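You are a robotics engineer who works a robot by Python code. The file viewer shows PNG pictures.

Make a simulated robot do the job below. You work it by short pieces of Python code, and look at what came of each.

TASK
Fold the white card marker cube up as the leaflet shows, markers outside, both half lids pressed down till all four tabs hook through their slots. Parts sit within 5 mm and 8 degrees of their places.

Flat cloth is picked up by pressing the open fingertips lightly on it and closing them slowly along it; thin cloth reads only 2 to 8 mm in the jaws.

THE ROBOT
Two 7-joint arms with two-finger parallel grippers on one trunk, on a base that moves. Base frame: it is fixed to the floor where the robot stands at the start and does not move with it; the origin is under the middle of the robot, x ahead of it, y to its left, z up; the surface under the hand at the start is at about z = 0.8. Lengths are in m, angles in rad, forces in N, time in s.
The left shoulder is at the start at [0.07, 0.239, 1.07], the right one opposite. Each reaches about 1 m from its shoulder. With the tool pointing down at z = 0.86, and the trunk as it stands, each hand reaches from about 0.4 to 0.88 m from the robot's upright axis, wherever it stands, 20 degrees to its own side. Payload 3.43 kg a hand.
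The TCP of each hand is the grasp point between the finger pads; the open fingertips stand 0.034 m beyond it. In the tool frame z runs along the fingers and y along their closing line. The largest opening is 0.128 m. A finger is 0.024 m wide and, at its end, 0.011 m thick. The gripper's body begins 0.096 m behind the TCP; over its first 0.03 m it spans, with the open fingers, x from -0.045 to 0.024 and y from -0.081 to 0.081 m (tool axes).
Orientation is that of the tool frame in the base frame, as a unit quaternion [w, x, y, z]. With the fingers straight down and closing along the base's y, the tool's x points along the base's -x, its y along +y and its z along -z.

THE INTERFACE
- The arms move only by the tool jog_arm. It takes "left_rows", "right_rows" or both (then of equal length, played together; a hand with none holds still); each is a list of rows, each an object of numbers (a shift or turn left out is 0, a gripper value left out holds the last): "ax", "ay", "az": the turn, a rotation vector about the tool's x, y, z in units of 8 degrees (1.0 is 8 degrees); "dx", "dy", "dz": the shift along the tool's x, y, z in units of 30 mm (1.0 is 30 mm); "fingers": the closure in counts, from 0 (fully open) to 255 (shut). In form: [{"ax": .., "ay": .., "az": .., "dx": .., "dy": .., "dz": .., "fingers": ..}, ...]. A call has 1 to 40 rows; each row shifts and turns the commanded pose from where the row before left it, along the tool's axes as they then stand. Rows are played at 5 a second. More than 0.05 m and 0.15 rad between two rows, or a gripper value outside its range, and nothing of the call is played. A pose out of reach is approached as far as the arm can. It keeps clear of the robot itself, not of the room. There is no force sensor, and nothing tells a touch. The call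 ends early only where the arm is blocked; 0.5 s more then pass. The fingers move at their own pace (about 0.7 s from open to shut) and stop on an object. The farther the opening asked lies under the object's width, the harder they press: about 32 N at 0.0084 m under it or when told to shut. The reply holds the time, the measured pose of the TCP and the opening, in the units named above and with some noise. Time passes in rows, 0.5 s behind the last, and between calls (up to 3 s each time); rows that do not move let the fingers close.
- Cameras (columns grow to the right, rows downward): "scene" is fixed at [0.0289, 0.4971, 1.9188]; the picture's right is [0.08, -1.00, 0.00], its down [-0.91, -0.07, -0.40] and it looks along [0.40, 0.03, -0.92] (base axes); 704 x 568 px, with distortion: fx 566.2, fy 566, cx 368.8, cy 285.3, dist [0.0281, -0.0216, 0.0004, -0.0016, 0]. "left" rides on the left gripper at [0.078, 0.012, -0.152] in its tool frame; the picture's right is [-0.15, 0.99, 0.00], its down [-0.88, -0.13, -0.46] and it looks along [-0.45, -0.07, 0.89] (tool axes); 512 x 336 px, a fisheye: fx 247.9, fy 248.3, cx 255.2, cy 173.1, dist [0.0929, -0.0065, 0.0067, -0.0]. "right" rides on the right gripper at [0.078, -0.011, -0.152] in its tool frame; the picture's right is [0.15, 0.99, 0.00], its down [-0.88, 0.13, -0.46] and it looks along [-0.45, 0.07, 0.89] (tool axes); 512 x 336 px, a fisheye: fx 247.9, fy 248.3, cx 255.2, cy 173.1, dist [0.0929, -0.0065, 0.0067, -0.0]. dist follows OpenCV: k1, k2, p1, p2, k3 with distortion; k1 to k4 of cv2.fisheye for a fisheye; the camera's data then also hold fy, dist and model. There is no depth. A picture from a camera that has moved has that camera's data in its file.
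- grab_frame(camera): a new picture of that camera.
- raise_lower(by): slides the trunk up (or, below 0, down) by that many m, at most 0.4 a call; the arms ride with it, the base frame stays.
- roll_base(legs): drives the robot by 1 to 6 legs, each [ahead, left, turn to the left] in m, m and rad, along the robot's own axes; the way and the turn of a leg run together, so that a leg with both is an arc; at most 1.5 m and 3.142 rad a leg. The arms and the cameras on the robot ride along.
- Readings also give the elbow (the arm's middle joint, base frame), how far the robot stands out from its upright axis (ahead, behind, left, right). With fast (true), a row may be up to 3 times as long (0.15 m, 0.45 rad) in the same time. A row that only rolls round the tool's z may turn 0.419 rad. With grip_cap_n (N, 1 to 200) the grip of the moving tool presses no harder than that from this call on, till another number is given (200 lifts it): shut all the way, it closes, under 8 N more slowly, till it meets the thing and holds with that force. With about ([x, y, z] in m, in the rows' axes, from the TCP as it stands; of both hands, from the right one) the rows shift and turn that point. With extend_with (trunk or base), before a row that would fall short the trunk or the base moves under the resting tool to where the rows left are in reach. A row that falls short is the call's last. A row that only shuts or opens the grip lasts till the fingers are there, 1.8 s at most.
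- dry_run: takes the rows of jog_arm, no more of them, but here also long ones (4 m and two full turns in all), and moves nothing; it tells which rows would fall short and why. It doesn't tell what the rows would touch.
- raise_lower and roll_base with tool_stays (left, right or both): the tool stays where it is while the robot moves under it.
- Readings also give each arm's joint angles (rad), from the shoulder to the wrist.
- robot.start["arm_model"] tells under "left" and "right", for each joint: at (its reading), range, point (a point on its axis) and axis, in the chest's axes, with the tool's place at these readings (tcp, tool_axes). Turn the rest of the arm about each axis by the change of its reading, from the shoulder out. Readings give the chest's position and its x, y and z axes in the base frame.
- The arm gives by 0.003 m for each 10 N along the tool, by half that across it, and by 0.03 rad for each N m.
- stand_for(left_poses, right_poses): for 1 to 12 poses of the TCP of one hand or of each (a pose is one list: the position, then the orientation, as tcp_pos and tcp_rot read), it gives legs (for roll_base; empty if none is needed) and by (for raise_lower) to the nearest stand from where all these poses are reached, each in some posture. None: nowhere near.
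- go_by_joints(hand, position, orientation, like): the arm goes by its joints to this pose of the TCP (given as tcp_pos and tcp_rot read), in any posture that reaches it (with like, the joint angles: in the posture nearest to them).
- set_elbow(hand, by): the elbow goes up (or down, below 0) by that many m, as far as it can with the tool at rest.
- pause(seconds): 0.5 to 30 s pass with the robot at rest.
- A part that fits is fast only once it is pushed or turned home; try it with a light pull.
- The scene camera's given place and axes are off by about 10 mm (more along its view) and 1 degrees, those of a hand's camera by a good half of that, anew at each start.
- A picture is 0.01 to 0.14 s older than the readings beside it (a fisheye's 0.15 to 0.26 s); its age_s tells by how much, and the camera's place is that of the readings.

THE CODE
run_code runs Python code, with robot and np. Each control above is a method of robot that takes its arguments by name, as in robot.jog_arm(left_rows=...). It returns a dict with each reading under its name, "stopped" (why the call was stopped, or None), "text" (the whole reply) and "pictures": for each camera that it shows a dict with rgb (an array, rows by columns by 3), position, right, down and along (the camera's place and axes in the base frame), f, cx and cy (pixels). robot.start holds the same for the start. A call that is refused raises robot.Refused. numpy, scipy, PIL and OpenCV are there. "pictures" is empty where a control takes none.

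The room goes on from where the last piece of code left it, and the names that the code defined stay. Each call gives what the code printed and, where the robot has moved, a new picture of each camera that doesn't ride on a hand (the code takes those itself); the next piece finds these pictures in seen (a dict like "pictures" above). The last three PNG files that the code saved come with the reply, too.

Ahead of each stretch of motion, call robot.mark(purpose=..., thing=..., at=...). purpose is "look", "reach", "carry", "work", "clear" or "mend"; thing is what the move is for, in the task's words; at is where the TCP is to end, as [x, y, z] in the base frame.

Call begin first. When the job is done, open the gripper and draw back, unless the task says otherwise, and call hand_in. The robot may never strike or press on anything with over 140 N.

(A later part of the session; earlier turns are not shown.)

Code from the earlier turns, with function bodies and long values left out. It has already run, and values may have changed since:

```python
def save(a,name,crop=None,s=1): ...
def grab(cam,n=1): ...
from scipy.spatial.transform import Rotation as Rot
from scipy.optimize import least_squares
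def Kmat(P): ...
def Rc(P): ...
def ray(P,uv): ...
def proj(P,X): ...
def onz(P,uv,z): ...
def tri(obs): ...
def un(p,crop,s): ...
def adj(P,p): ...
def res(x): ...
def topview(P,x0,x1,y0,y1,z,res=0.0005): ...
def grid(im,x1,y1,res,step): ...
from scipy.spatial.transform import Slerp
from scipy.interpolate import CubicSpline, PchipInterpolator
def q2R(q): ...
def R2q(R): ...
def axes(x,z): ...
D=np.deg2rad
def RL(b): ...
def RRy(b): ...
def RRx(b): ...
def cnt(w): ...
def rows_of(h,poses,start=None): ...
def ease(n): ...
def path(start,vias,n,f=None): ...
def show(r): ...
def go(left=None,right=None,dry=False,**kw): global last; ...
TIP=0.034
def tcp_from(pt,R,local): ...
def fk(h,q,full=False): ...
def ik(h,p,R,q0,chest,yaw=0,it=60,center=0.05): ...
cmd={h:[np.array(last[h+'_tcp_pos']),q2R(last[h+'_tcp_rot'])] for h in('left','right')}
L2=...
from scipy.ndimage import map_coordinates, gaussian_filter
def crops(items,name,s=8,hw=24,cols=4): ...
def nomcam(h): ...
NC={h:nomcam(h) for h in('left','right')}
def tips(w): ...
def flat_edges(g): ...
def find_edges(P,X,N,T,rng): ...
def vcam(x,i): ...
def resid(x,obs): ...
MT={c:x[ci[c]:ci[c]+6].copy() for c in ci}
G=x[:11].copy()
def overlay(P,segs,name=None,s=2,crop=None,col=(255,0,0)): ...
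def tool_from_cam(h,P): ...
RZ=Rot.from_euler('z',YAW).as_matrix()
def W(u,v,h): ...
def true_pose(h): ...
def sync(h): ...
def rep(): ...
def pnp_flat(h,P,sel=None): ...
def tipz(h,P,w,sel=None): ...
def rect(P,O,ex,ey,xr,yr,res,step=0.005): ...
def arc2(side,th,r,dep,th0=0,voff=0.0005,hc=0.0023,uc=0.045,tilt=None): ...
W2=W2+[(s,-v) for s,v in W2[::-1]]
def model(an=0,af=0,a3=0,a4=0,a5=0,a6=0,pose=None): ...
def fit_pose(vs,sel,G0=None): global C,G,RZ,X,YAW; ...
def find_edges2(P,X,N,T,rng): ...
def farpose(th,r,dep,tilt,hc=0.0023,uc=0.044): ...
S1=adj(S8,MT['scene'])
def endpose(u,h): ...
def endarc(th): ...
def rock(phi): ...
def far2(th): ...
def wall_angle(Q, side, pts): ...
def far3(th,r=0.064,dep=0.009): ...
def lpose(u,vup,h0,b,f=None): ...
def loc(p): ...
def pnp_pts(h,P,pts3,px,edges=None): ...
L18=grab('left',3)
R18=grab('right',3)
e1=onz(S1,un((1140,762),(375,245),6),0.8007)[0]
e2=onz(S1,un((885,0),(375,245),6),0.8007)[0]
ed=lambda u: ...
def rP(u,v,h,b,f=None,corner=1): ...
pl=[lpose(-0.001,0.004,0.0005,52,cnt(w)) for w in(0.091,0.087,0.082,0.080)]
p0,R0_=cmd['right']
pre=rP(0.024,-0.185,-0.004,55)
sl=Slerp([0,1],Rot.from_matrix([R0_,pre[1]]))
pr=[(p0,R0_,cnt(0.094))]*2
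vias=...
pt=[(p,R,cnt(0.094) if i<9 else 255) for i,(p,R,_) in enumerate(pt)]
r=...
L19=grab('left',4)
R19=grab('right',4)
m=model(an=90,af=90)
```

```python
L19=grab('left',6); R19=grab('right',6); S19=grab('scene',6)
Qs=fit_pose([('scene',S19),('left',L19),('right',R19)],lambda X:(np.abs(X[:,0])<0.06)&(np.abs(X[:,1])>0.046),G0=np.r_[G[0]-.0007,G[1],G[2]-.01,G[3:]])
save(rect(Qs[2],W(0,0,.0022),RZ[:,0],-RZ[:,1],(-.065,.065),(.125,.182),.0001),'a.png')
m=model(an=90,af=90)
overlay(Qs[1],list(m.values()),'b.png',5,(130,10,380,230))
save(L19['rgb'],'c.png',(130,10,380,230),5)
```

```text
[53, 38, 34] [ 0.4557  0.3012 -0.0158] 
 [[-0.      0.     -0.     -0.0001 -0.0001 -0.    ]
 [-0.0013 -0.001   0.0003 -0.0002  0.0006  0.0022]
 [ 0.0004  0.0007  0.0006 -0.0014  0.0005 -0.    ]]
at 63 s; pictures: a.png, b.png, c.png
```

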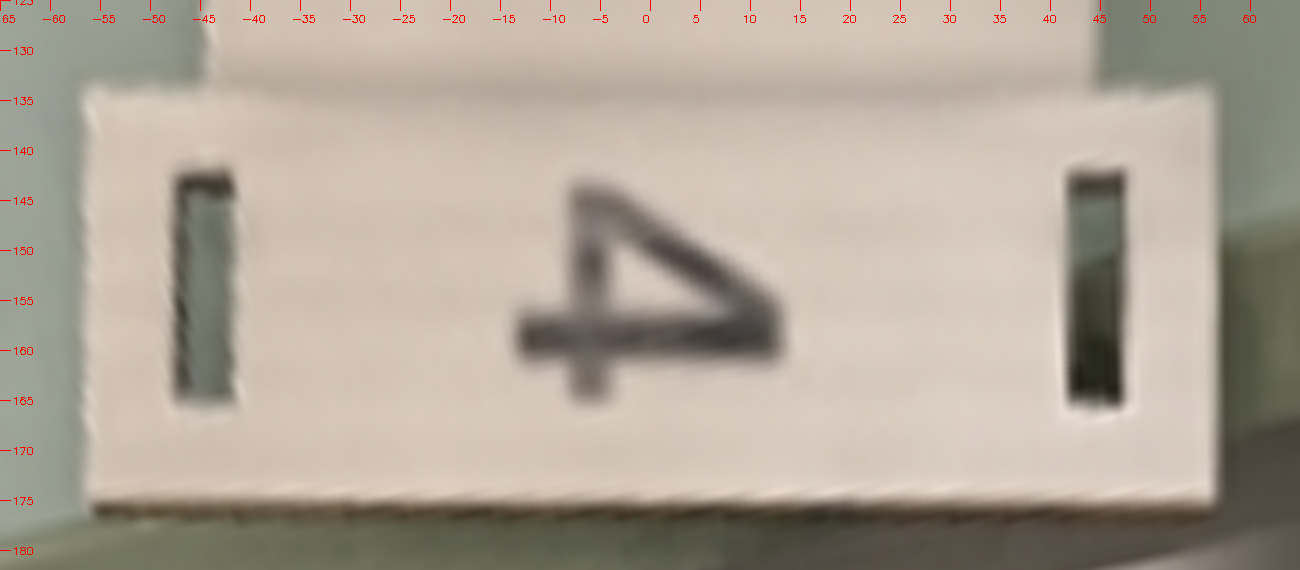

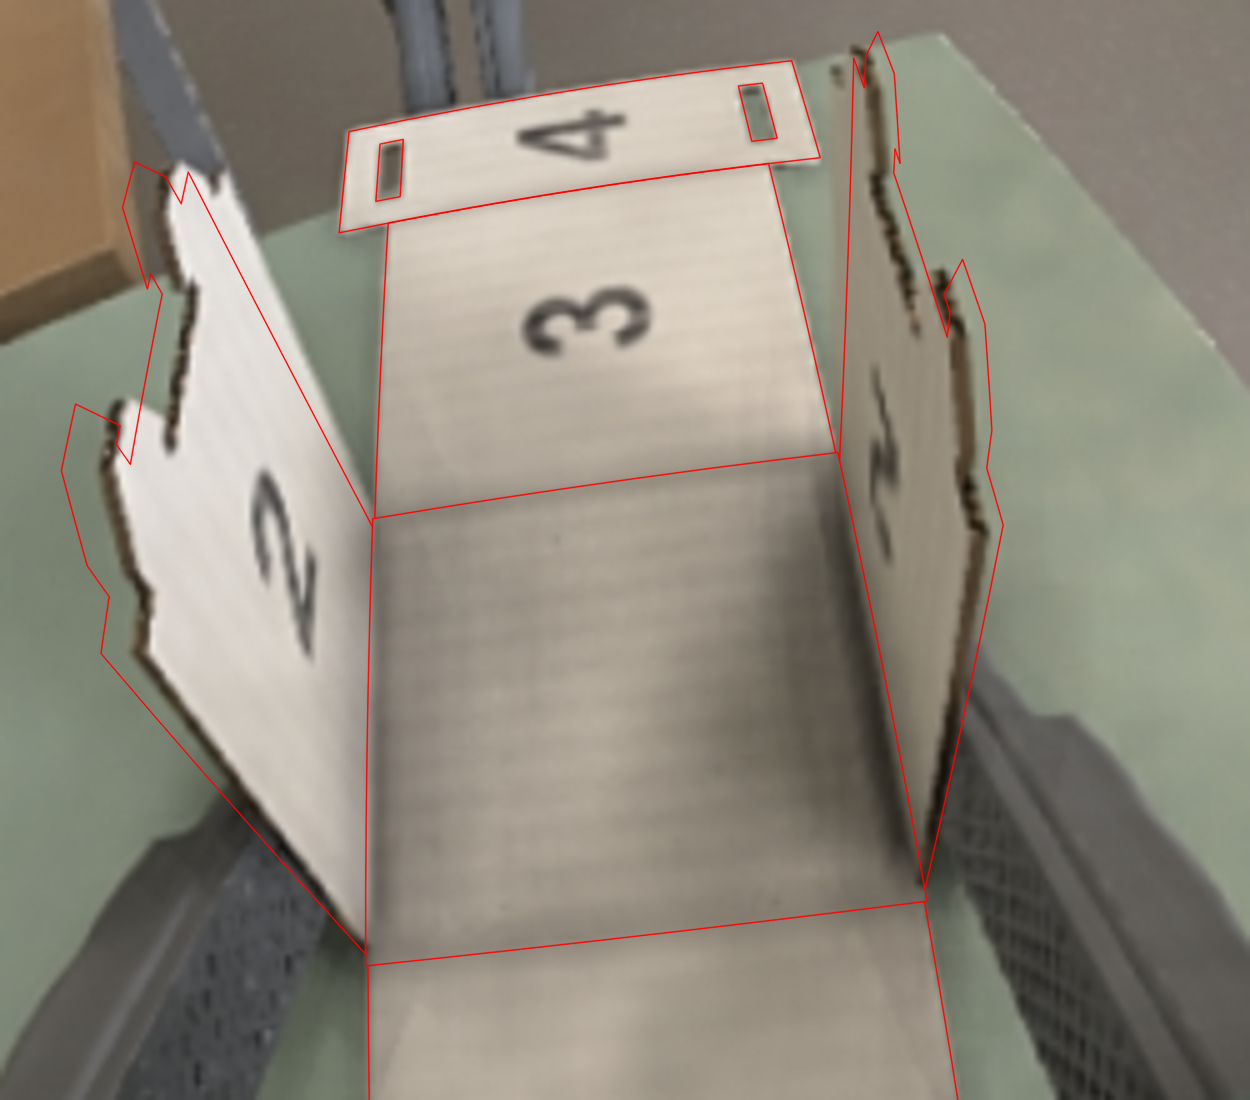

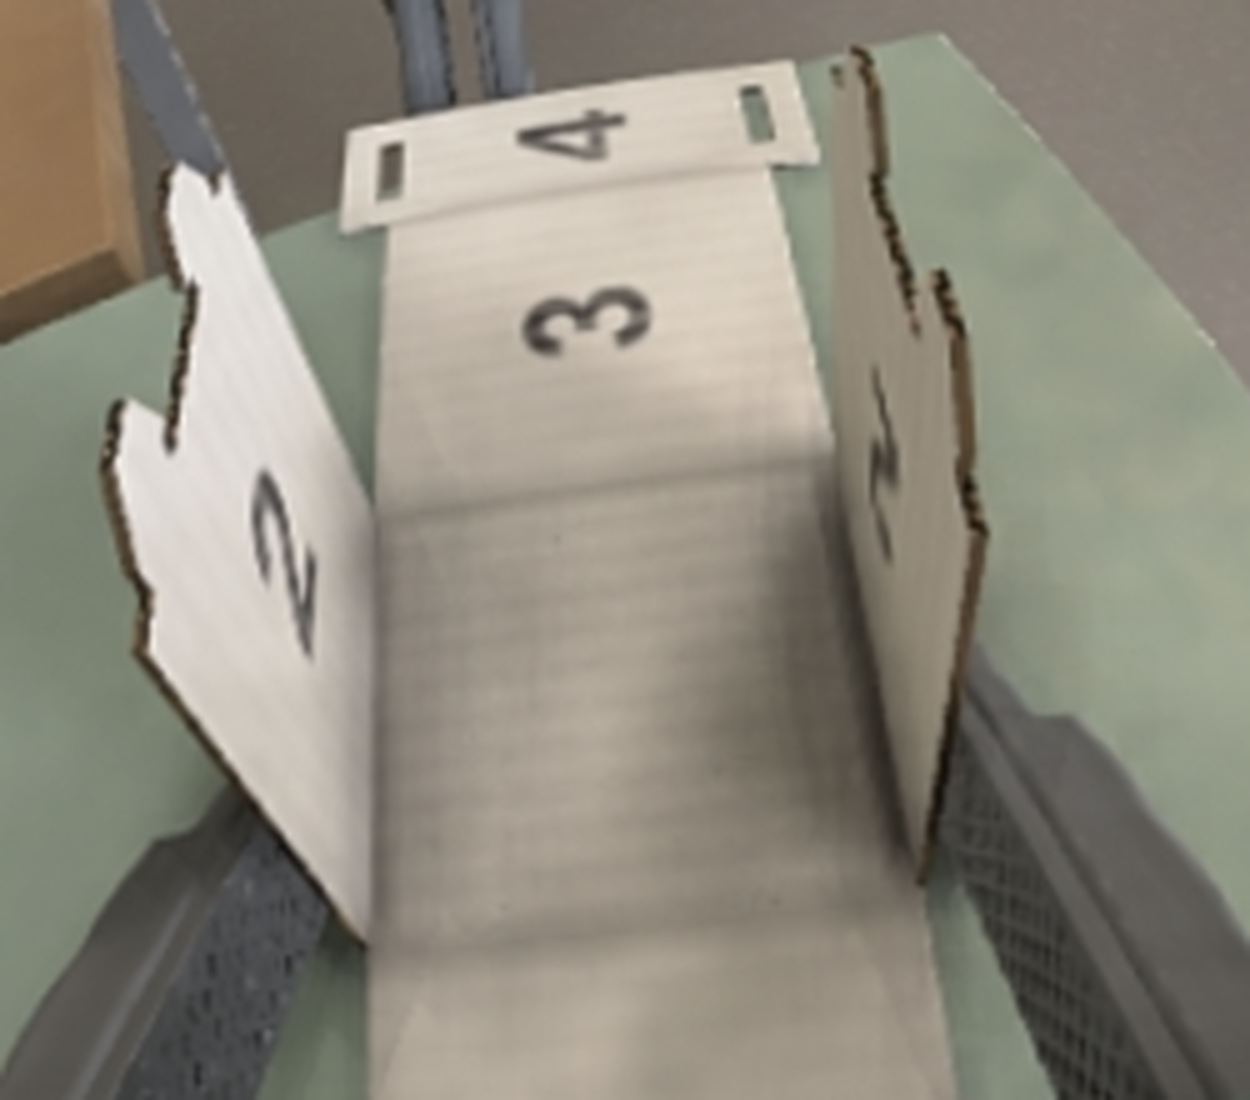

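```python
A=0.0447; HM=0.0014; LW=0.0894
def w2pt(side,a,s,v): return W(side*(A+s*np.cos(D(a))),v,HM+s*np.sin(D(a)))
def model(an=90,af=90,a3=0,a4=0,a5=0,a6=0):
    S={}
    S['base']=[W(a,b,HM) for a,b in((A,A),(A,-A),(-A,-A),(-A,A),(A,A))]
    for k,sd,a in(('n',-1,an),('f',1,af)): S[k]=[w2pt(sd,a,s,v) for s,v in W2]
    for k,k2,sd,a,b in(('3','4',-1,a3,a4),('5','6',1,a5,a6)):
        c,s_=np.cos(D(a)),np.sin(D(a))
        S[k]=[W(u,sd*(A+s*c),HM+s*s_) for s,u in((0,.0446),(LW,.0446),(LW,-.0446),(0,-.0446))]
        f=lambda s,u: lidpt(sd,a,b,s,u)
        S[k2]=[f(s,u) for s,u in((0,.0566),(.0412,.0566),(.0412,-.0566),(0,-.0566),(0,.0566))]
        for e in(1,-1): S[k2+'s%d'%e]=[f(s,e*u) for s,u in((.0081,.0418),(.0314,.0418),(.0314,.0476),(.0081,.0476),(.0081,.0418))]
    return S
def lidpt(sd,a,b,s,u,n=0):
    c,s_=np.cos(D(a)),np.sin(D(a)); c2,s2=np.cos(D(a+b)),np.sin(D(a+b))
    return W(u,sd*(A+LW*c+s*c2+n*s2),HM+LW*s_+s*s2-n*c2)
pk=[(1,.088,.039,(141,651)),(1,.1005,.025,(106,467)),(1,.1005,.016,(119,402)),(1,.1005,-.025,(168,172)),(1,.088,-.014,(190,287)),(1,0.0005,.043,(368,945)),
    (-1,.088,.039,(983,530)),(-1,.1005,.016,(938,273)),(-1,.1005,.025,(957,328)),(-1,.1005,-.025,(858,49)),(-1,0.0005,.043,(922,880))]
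Xe,Ne,Te=flat_edges(G); ms=np.array([abs(loc(a)[0])<.06 and abs(loc(a)[1])>.046 for a in Xe]); Xe,Ne,Te=Xe[ms],Ne[ms],Te[ms]
ob=find_edges2(Qs[1],Xe,Ne,Te,2)
def f(x):
    Q=adj(Qs[1],x[2:]); r=[]
    for sd,s,v,p in pk: r+=list((proj(Q,w2pt(sd,x[0] if sd<0 else x[1],s,v))[0]-un(p,(130,10),5))/.6)
    r+=list(((proj(Q,Xe[ob[0]])-ob[1])*ob[2]).sum(1)/.5)+list(x[2:5]/.002)+list(x[5:]/.003)
    return np.array(r)
oo=least_squares(f,np.r_[90,90,np.zeros(6)],x_scale=[1,1]+[.001]*6,loss='soft_l1'); print(oo.x,np.round(oo.fun[:22],1))
print('tab top u',A+.1*np.cos(D(oo.x[:2])))
QL19=adj(Qs[1],oo.x[2:]); M=adj(NC['left'],MT['left']); R=Rc(QL19)@Rc(M).T; p=QL19['position']-R@M['position']
print(np.array([loc(a) for a in p+tips(.091)@R.T]),np.rad2deg(Rot.from_matrix(R@(RZ@RL(52)).T).as_rotvec()))
overlay(QL19,list(model(*oo.x[:2]).values()),'b.png',5,(130,10,380,230)); print(loc(e1),loc(e2))
```

```text
[91.0997 92.2128 -0.0002  0.     -0.0007 -0.0015  0.0008  0.0002] [-0.5 -0.2 -0.4 -0.1 -0.5 -0.5  0.6 -4.3  1.1  1.7  0.2  2.2 -1.   0.4 -0.  -1.7  0.7  1.5 -0.  -3.1 -0.2  2.4]
tab top u [0.0428 0.0408]
[[ 0.0453  0.0051  0.0206]
 [ 0.0452  0.02    0.0018]
 [-0.0457  0.0046  0.0207]
 [-0.0458  0.0194  0.0019]] [0.2259 0.0695 0.3222]
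[-0.0972 -0.1868  0.0007] [ 0.189  -0.1137  0.0007]
at 63 s; pictures: b.png
```

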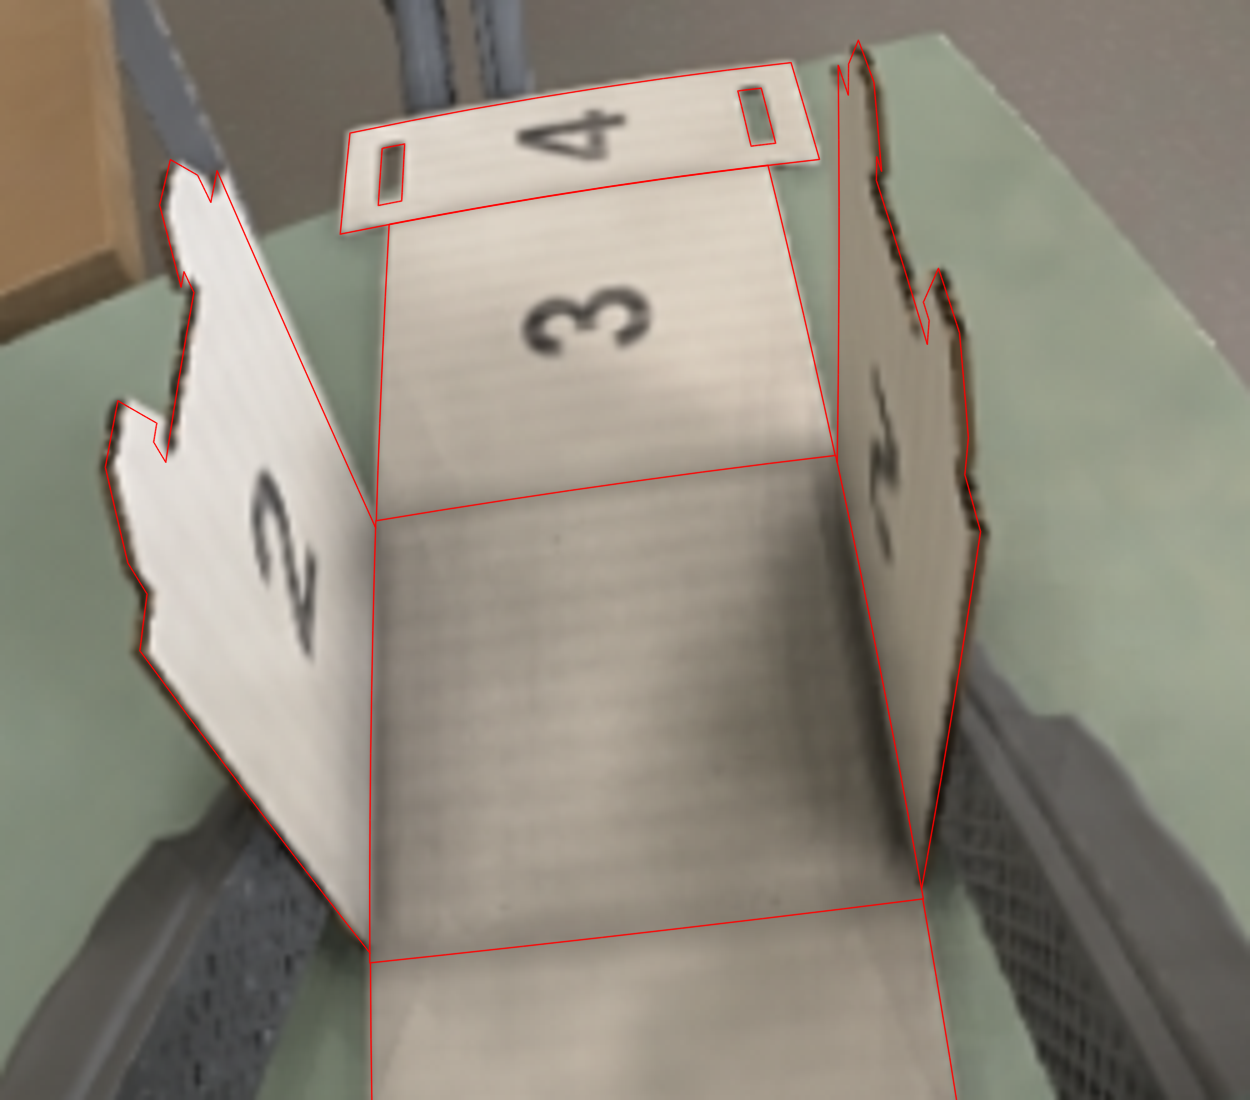

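```python
def dark_fit(P,Q0,an,af,segs=None,flat=True,verbose=True):
    # fit both wall angles from the dark cut edges of the walls 2
    segs=segs or [((.060,.0403),(.086,.0391)),((.088,-.010),(.088,.008)),((.1005,.017),(.1005,.024)),((.094,.0305),(.0995,.026)),((.1005,-.024),(.1005,-.017))]
    pts=[(sd,a[0]+t*(b[0]-a[0]),a[1]+t*(b[1]-a[1]),b[0]-a[0],b[1]-a[1]) for sd in(-1,1) for a,b in segs for t in np.linspace(0,1,5)]
    im=P['rgb'].astype(float)[...,2]; x=np.r_[an,af,np.zeros(6)]; Q0=dict(Q0); Q0['rgb']=P['rgb']
    Xe,Ne,Te=flat_edges(G); ms=np.array([abs(loc(a)[0])<.06 and (abs(loc(a)[1])>.046 if flat is True else loc(a)[1]*flat>.046) for a in Xe]); Xe,Ne,Te=Xe[ms],Ne[ms],Te[ms]
    P3=lambda x,e=0: np.array([w2pt(sd,x[0] if sd<0 else x[1],s+e*ds,v+e*dv) for sd,s,v,ds,dv in pts])
    for rng in(7,4,2.5):
        Q=adj(Q0,x[2:]); uv=proj(Q,P3(x)); t=proj(Q,P3(x,.01))-uv; t/=np.linalg.norm(t,axis=1,keepdims=True); n=np.c_[-t[:,1],t[:,0]]
        ss=np.arange(-rng,rng+.01,.2); tg=[]
        for i in range(len(uv)):
            pr=np.mean([map_coordinates(im,(uv[i]+ss[:,None]*n[i]+k*t[i])[:,::-1].T,order=3) for k in(-1,0,1)],0); tg.append(uv[i]+ss[np.argmin(pr)]*n[i])
        tg=np.array(tg); ob=find_edges2(Q,Xe,Ne,Te,min(rng,4))
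        def f(x):
            Q=adj(Q0,x[2:]); return np.r_[((proj(Q,P3(x))-tg)*n).sum(1)/.5,((proj(Q,Xe[ob[0]])-ob[1])*ob[2]).sum(1)/.5 if len(ob[0]) else [],x[2:5]/.001,x[5:]/.002]
        x=least_squares(f,x,x_scale=[1,1]+[.001]*6,loss='soft_l1').x
    if verbose: print('angles',x[:2],'tab u',A+.1*np.cos(D(x[:2])),len(ob[0]),x[2:])
    return x[0],x[1],adj(Q0,x[2:])
_=dark_fit(L19,QL19,91,92)
robot.mark(purpose='work',thing='marker cube: hold both walls 2 upright',at=[float(v) for v in cmd['left'][0]])
r=go([(cmd['left'][0],cmd['left'][1],None)],None,grip_cap_n=4)
L20=grab('left',6); an,af,QL20=dark_fit(L20,QL19,91,92)
overlay(QL20,list(model(an,af).values()),'b.png',5,(130,10,380,230))
```

```text
angles [91.4032 92.3748] tab u [0.0423 0.0406] 37 [-0.0001 -0.0004  0.0006  0.0002  0.0002 -0.0001]
left [0.4574 0.3404 0.8301] err mm [ 1.8 -0.3 -0.8] rot err deg [0.14 0.04 0.11] w 0.0916 j [1.574, 0.918, -1.827, 1.916, 2.244, -0.656, 2.121] elb [0.2536, 0.7849, 1.0605]
right [0.4818 0.0831 0.8032] err mm [ 3.   0.4 -2.5] rot err deg [ 0.38 -0.29  0.07] w 0.0 j [1.244, 0.937, -1.457, 1.791, -0.974, 0.822, -1.093] elb [0.2308, -0.3416, 0.9835]
t 63.3 stopped None chest [-0.0991, 0.2247, 1.0679]
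angles [91.2217 92.2203] tab u [0.0426 0.0408] 40 [-0.     -0.0004  0.0006  0.0003  0.0002 -0.0004]
at 63 s; pictures: scene, b.png
```

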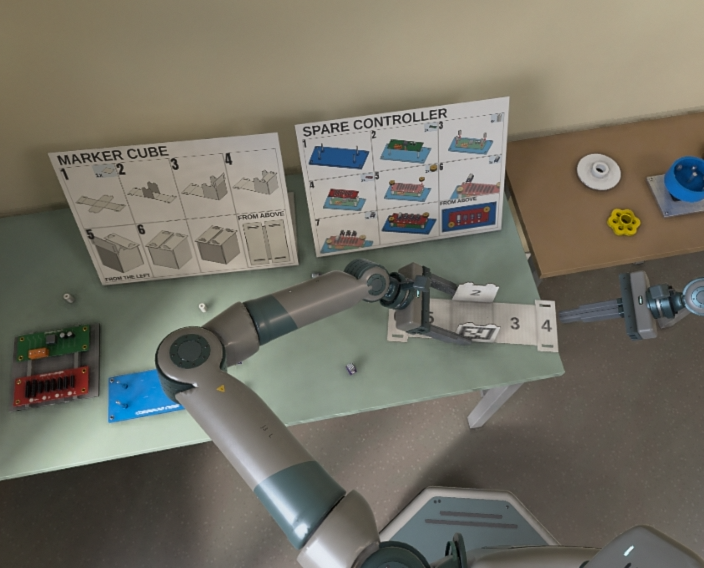

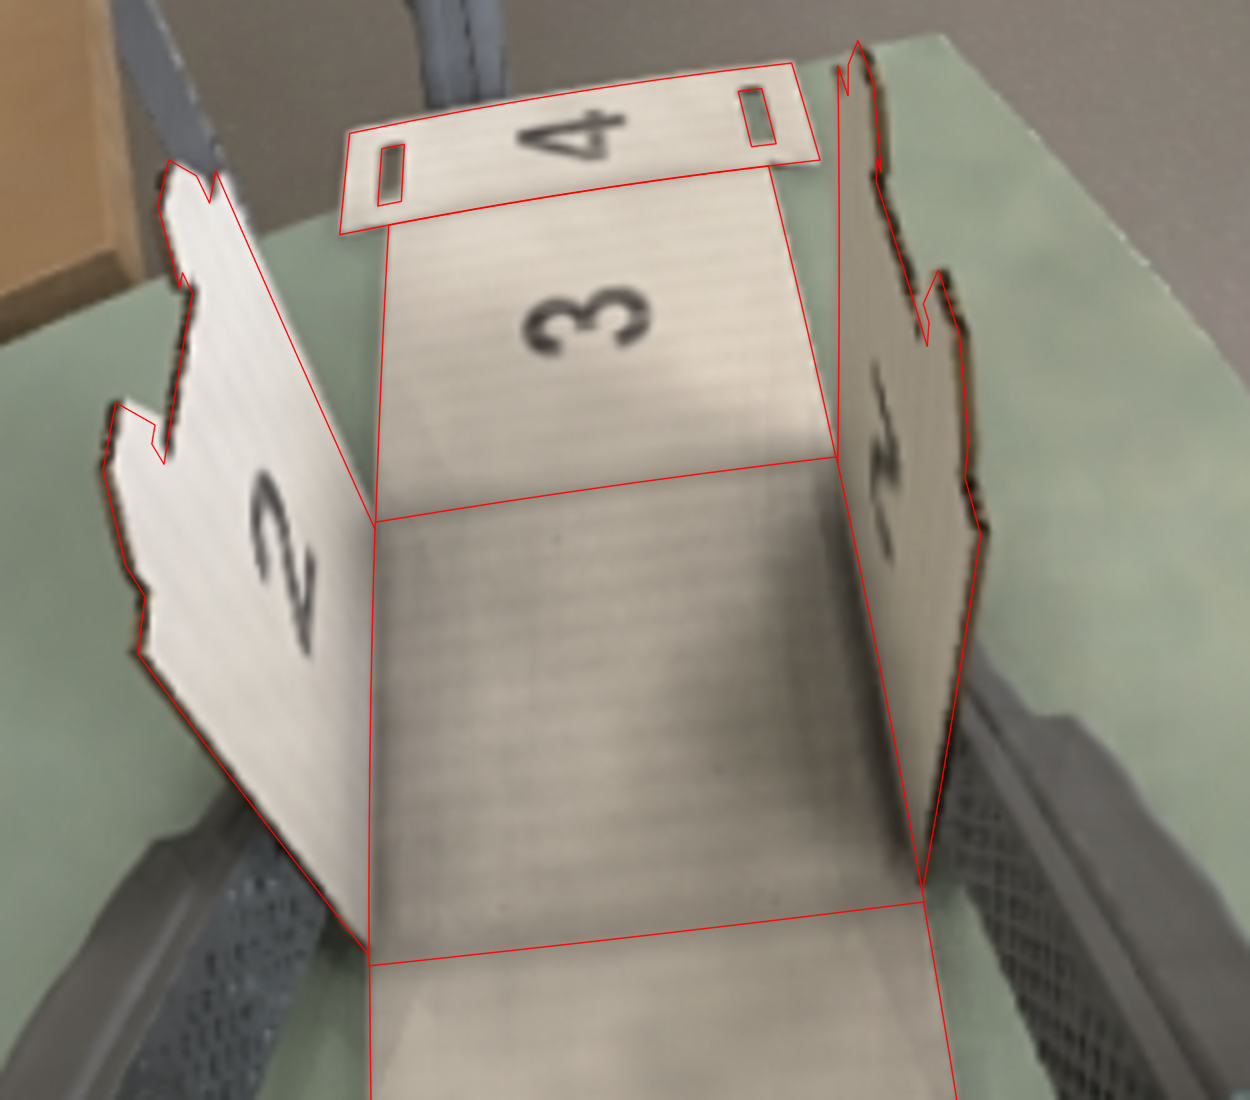

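```python
R20=grab('right',6); S20=grab('scene',8)
def padlines(w): return [[(sx*.012,sy*w/2,z) for z in(0.034,0.002,-0.03,-0.09)] for sx in(1,-1) for sy in(1,-1)]
Qn=adj(NC['right'],MT['right']); Qn['rgb']=R20['rgb']; a=overlay(Qn,[],s=6,crop=(200,125,300,265))
Qn=adj(NC['left'],MT['left']); Qn['rgb']=L2['rgb']; b=overlay(Qn,padlines(.0496),s=6,crop=(170,125,330,265))
save(np.hstack([a,b]),'a.png')
Qn['rgb']=L20['rgb']; overlay(Qn,padlines(.0916),'b.png',5,(110,110,390,270))
overlay(adj(S20,MT['scene']),list(model(an,af).values()),'c.png',12,(430,272,520,352))
```

```text
at 63 s; pictures: a.png, b.png, c.png
```

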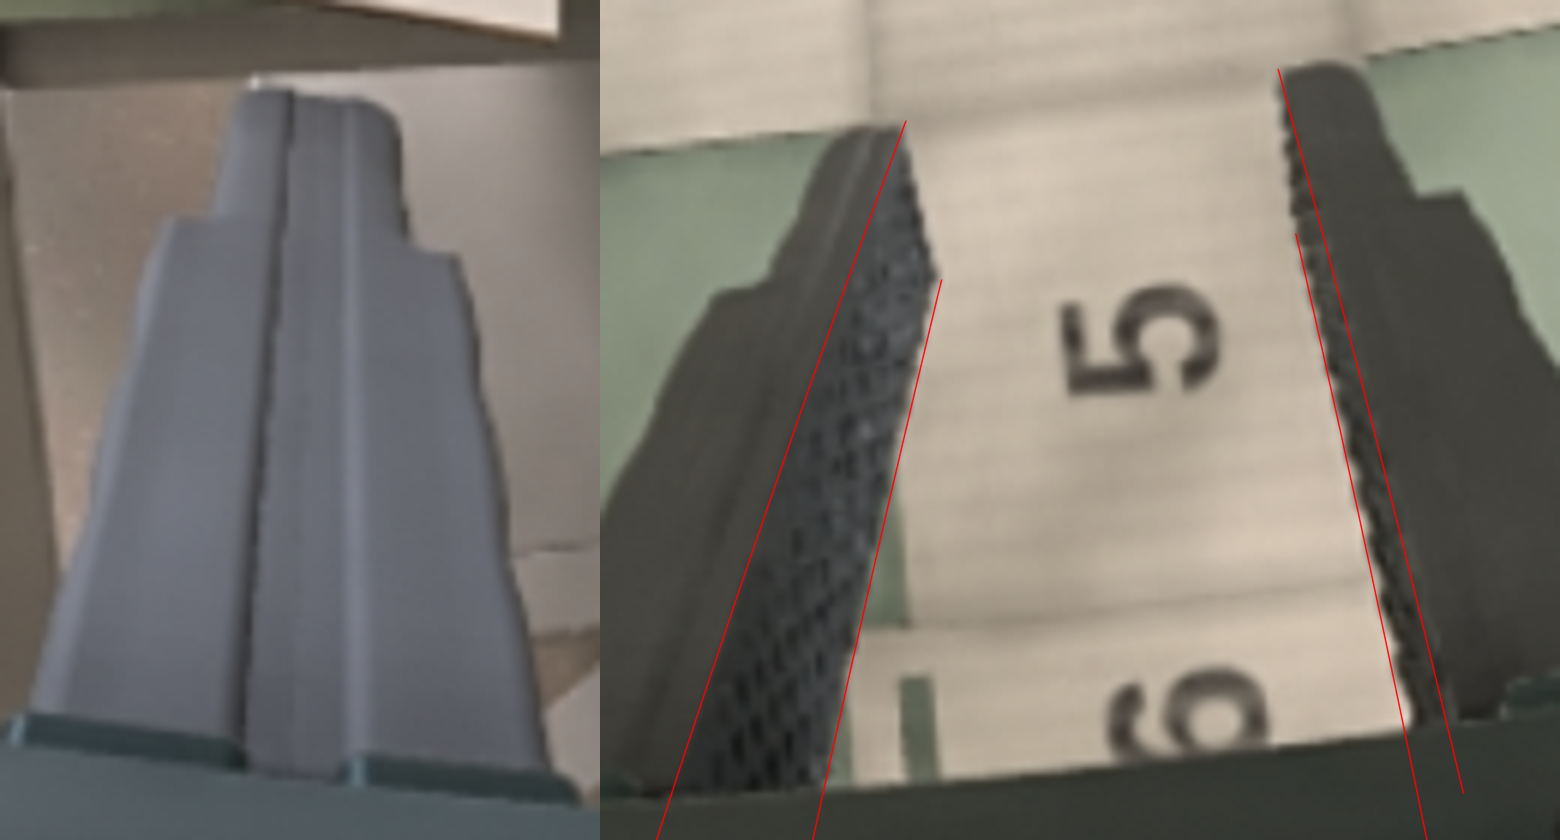

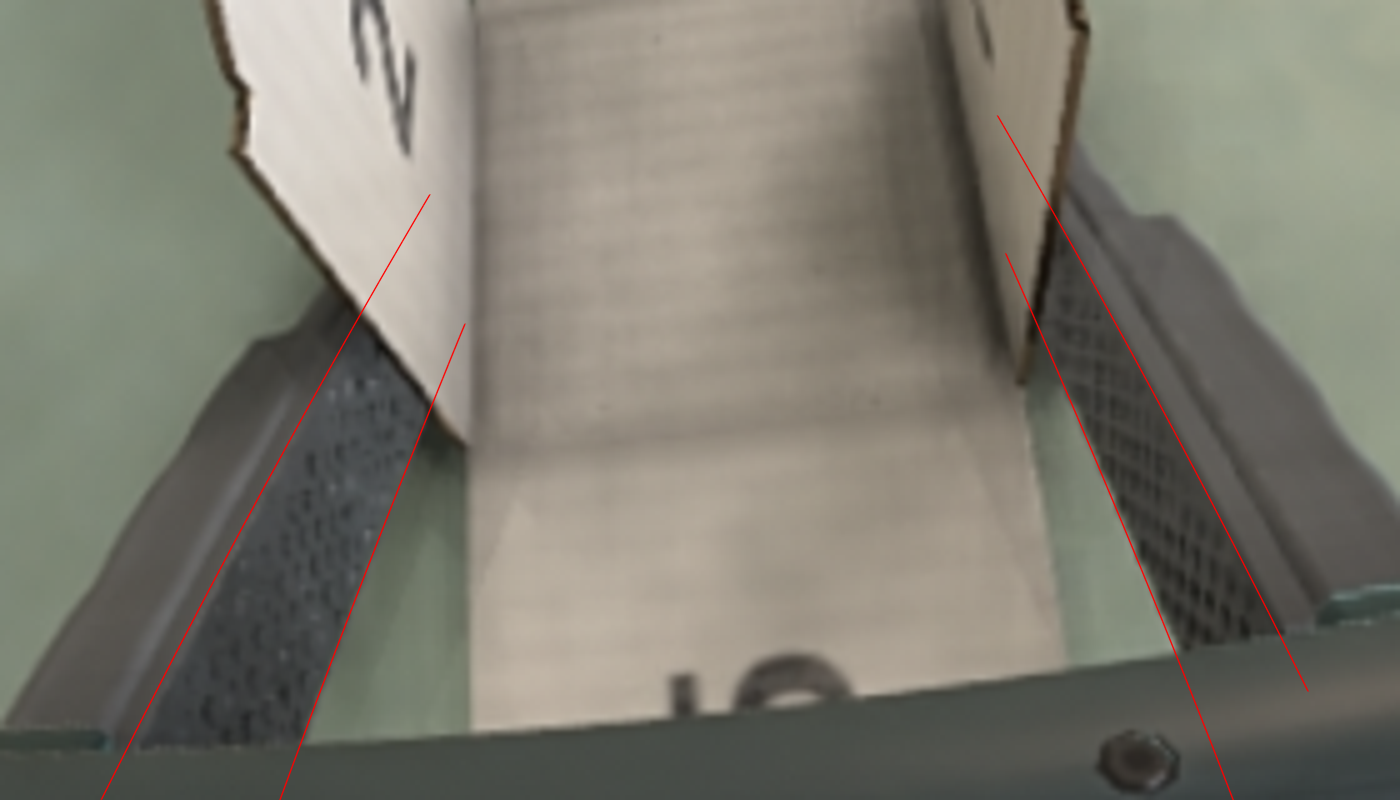

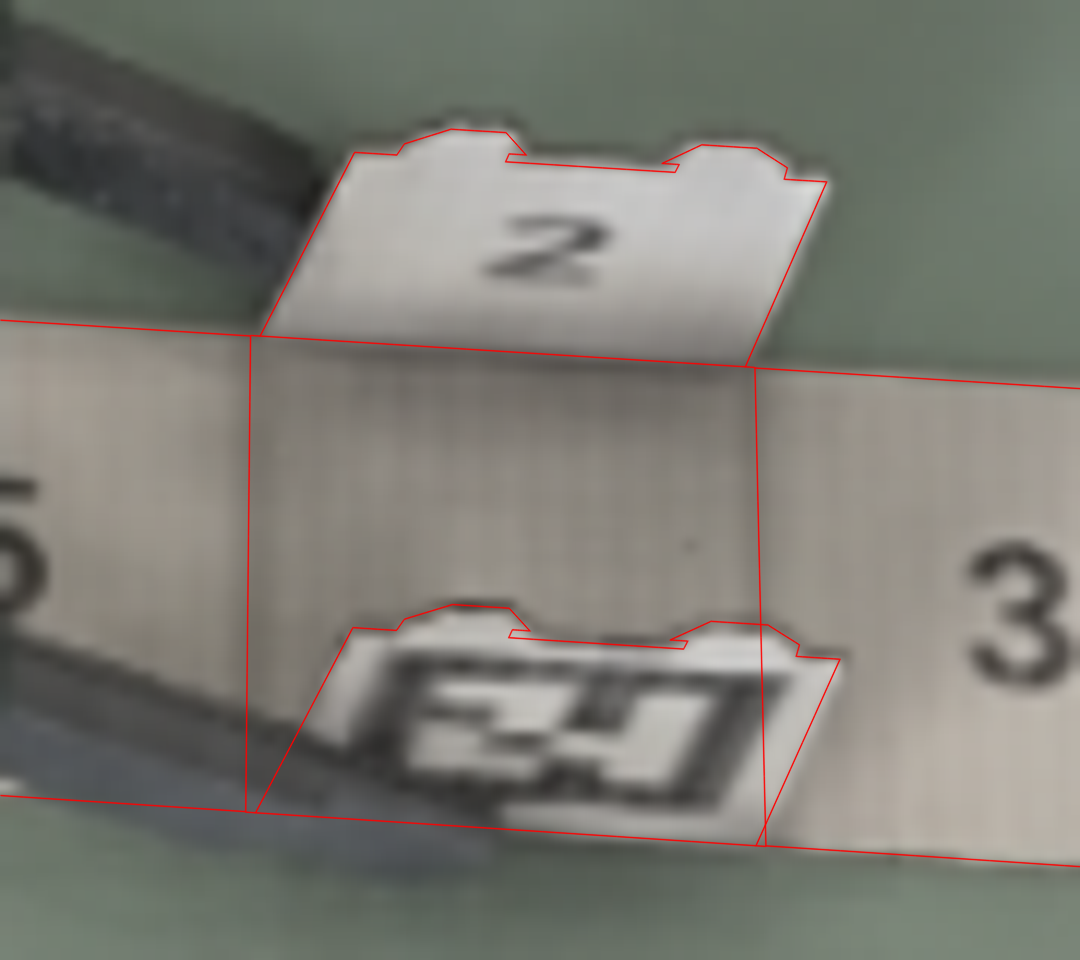

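```python
def tool_of(h,Q):
    M=adj(NC[h],MT[h]); R=Rc(Q)@Rc(M).T; return Q['position']-R@M['position'],R
offR=tool_of('right',Qs[2])[0]-cmd['right'][0]; print('offR',offR)
offR=np.array([0.0,0.0,-0.001])
def push_pose(sd,th,ps,d,b,u,corner,off,n=0.0008):
    R=RZ@(RRy(b) if sd<0 else RL(b))
    return tcp_from(lidpt(sd,th,ps,d,u,n),R,[corner*0.012,0,TIP])-off,R
def through(keys,rows,start=None):
    # keys: poses; rows: number of rows between successive keys; smooth interpolation in time
    pts=[start]+keys; t=np.r_[0,np.cumsum(rows)]; P=np.array([k[0] for k in pts]); Rs=Rot.from_matrix([k[1] for k in pts])
    tt=np.arange(1,t[-1]+1); pp=PchipInterpolator(t,P)(tt); rr=Slerp(t,Rs)(tt).as_matrix()
    return [(pp[i],rr[i],None) for i in range(len(tt))]
k0=[rP(0.024,-0.177,-0.009,55),rP(0.024,-0.166,-0.009,55),rP(0.024,-0.165,0.003,55),rP(0.022,-0.160,0.020,55),rP(0.019,-0.147,0.045,54)]
k0=[(k[0]-offR,k[1]) for k in k0]
k1=[push_pose(-1,40,6,.019,53,.015,1,offR),push_pose(-1,60,10,.020,52,.010,1,offR),push_pose(-1,80,15,.023,51,.005,1,offR),push_pose(-1,91,20,.028,50,.002,1,offR),
    push_pose(-1,93,30,.034,50,0,1,offR),push_pose(-1,93,40,.014,50,0,-1,offR),push_pose(-1,93,48,.018,48,0,-1,offR)]
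pr=through(k0+k1,[1,2,2,1,2,2,2,2,2,2,2,2],cmd['right'])
for p,R,_ in pr: print(np.round(loc(p+offR+R@[.012,0,TIP])*1e3,1),np.round(loc(p+offR+R@[-.012,0,TIP])*1e3,1))
r=go(None,pr,dry=True)
```

```text
offR [ 0.001  -0.0011 -0.0017]
[  24. -177.   -9.] [  24.  -190.8  -28.7]
[  24.  -170.2   -9. ] [  24.  -184.   -28.7]
[  24. -166.   -9.] [  24.  -179.8  -28.7]
[  24.  -165.5   -5.3] [  24.  -179.3  -25. ]
[  24. -165.    3.] [  24.  -178.8  -16.7]
[  22. -160.   20.] [  22.  -173.8    0.3]
[  20.5 -154.1   32.9] [  20.5 -168.    13.4]
[  19. -147.   45.] [  19.  -161.1   25.6]
[  17.1 -138.    58.5] [  17.1 -152.3   39.2]
[  15. -127.   72.] [  15.  -141.4   52.8]
[  12.6 -113.2   85.6] [  12.6 -127.8   66.5]
[ 10.  -97.   97.3] [  10.  -111.8   78.4]
[  7.3 -77.6 106.3] [  7.3 -92.5  87.5]
[  5.  -59.  112.4] [  5.  -74.1  93.8]
[  3.3 -44.6 115.4] [  3.3 -59.9  96.9]
[  2.  -33.9 117.2] [  2.  -49.3  98.8]
[  0.7 -27.1 118.8] [  0.7 -42.5 100.4]
[  0.  -22.2 119.6] [  0.  -37.6 101.2]
[ -0.  -18.6 119.7] [ -0.  -34.  101.4]
[  0.  -15.6 119.8] [ -0.  -31.1 101.5]
[ -0.  -12.9 119.9] [ -0.  -28.7 101.8]
[ -0.  -10.5 120.5] [ -0.  -26.5 102.6]
every row is in reach
at 63 s; pictures: scene
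```

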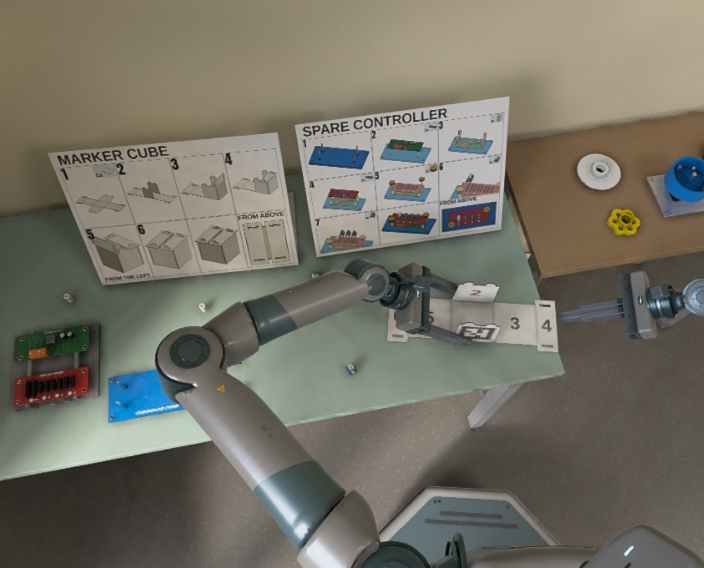

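```python
robot.mark(purpose='work',thing='marker cube: fold wall 3 up',at=[float(v) for v in pr[15][0]])
r=go(None,pr[:12])
L21=grab('left',2); R21=grab('right',2); m=model(91.2,91.8,60,10)
Q=dict(QL20); Q['rgb']=L21['rgb']
overlay(Q,list(m.values()),'a.png',4,(120,0,400,230)); overlay(adj(R21,MT['right']),list(m.values()),'b.png',4,(120,0,400,220))
```

```text
left [0.4574 0.3404 0.83  ] err mm [ 1.8 -0.3 -0.9] rot err deg [ 0.07 -0.03  0.15] w 0.0917 j [1.571, 0.918, -1.827, 1.916, 2.244, -0.654, 2.119] elb [0.2536, 0.7849, 1.0605]
right [0.4617 0.17   0.9103] err mm [-1.9  0.1  0.5] rot err deg [ 0.18 -0.45 -0.04] w 0.0 j [1.52, 0.82, -1.538, 1.953, -1.129, 0.77, -0.632] elb [0.2808, -0.3049, 1.0518]
t 66.2 stopped None chest [-0.0983, 0.2254, 1.0693]
at 66 s; pictures: scene, a.png, b.png
```

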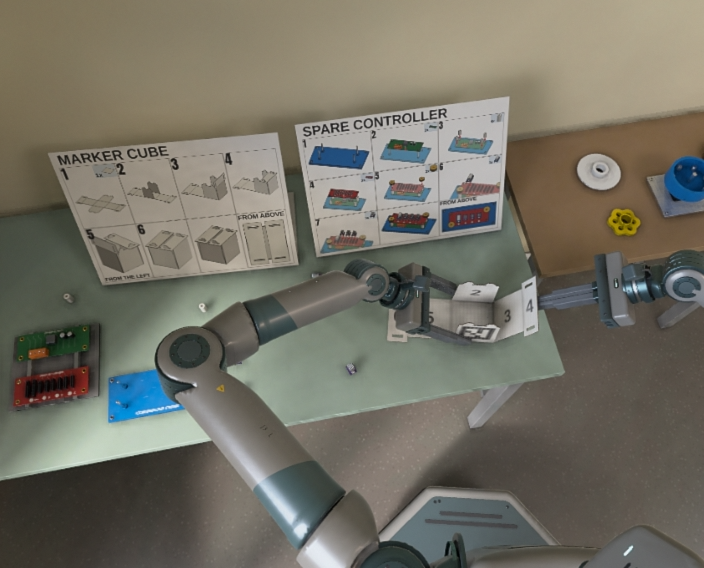

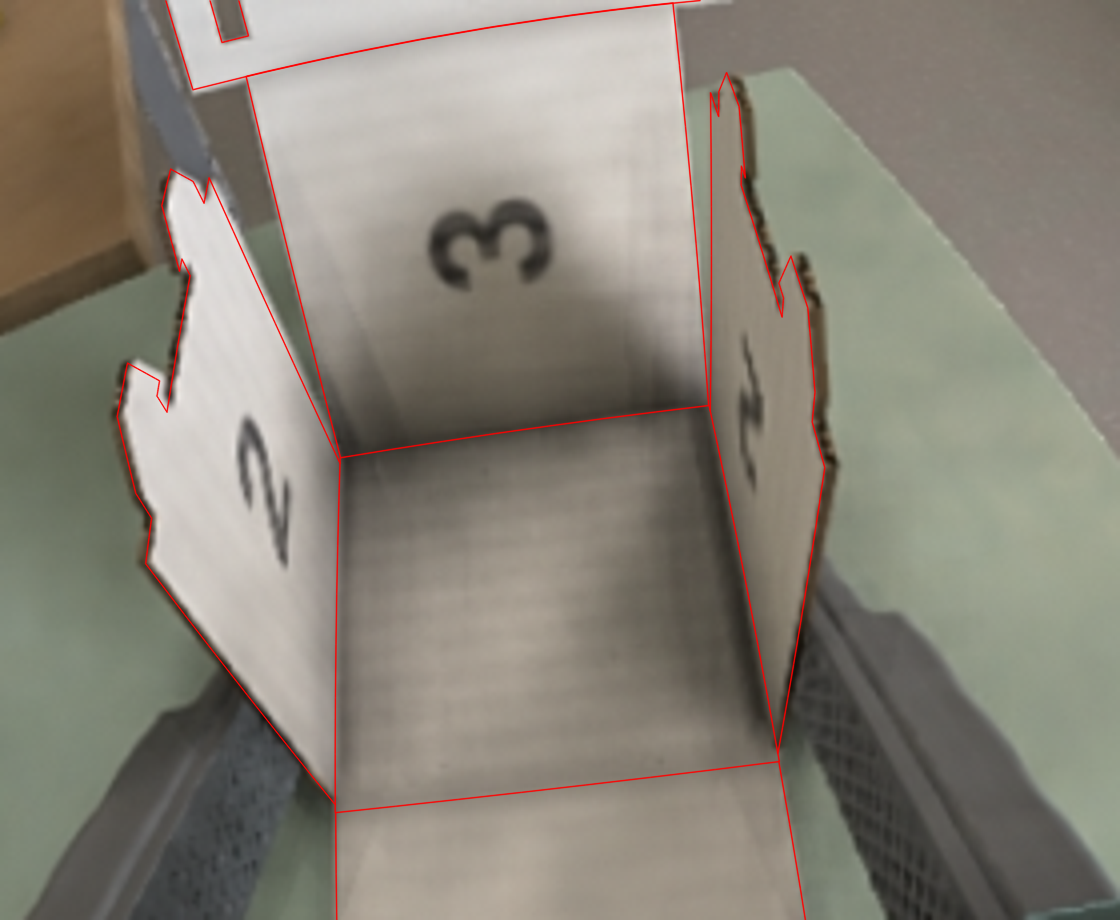

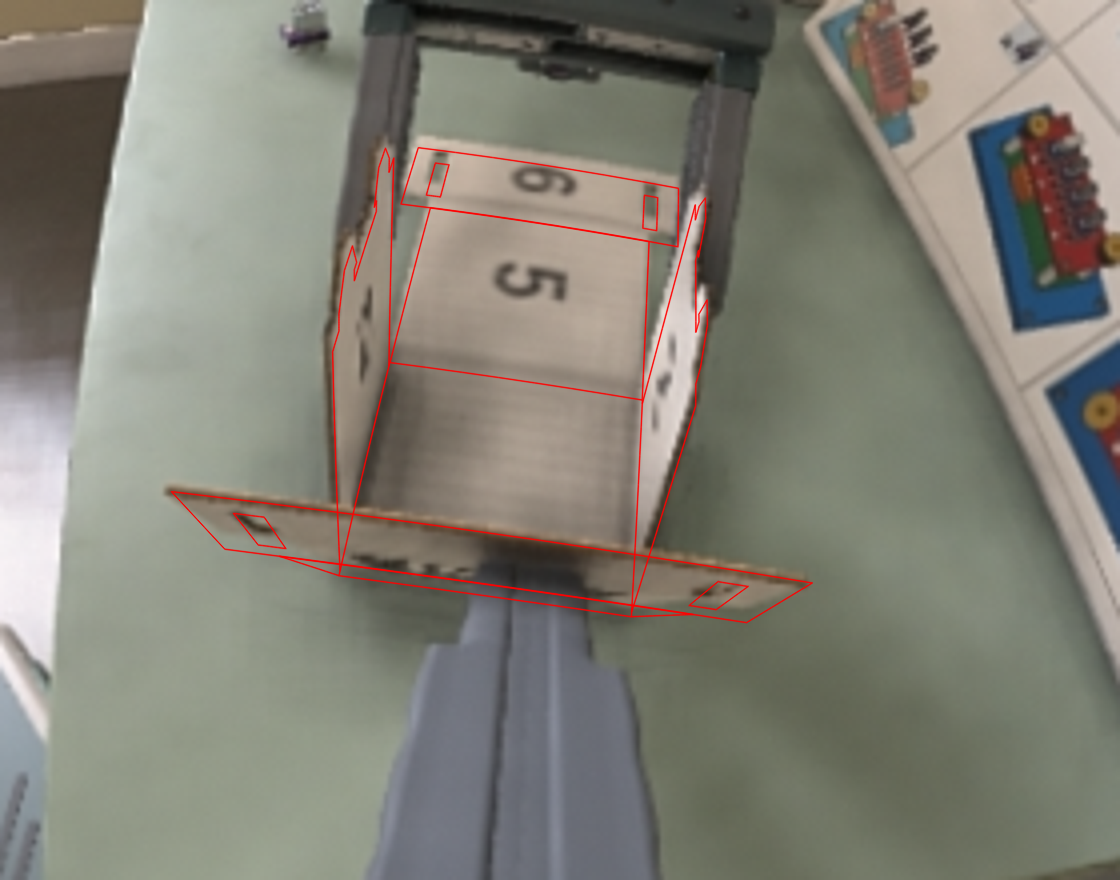

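```python
robot.mark(purpose='work',thing='marker cube: wall 3 upright, fold lid 4 over the tabs',at=[float(v) for v in pr[-1][0]])
r=go(None,pr[12:])
L22=grab('left',4); R22=grab('right',4); m=model(90.6,91.8,93,48)
Q=dict(QL20); Q['rgb']=L22['rgb']
overlay(Q,list(m.values()),'a.png',5,(130,0,380,200)); overlay(adj(R22,MT['right']),list(m.values()),'b.png',7,(160,60,350,190))
save(R22['rgb'],'c.png',(160,60,350,190),7)
```

```text
left [0.4574 0.34   0.8316] err mm [ 1.8 -0.7  0.7] rot err deg [-0.08  0.04 -0.07] w 0.0916 j [1.56, 0.918, -1.826, 1.911, 2.246, -0.651, 2.107] elb [0.2502, 0.7825, 1.0662]
right [0.4544 0.2564 0.9354] err mm [-0.6 -1.   0.1] rot err deg [ 0.16 -0.44  0.09] w 0.0 j [1.63, 0.62, -1.595, 1.944, -1.274, 0.749, -0.349] elb [0.3332, -0.2379, 1.0933]
t 68.7 stopped None chest [-0.0998, 0.2251, 1.0739]
at 69 s; pictures: scene, a.png, b.png, c.png
```

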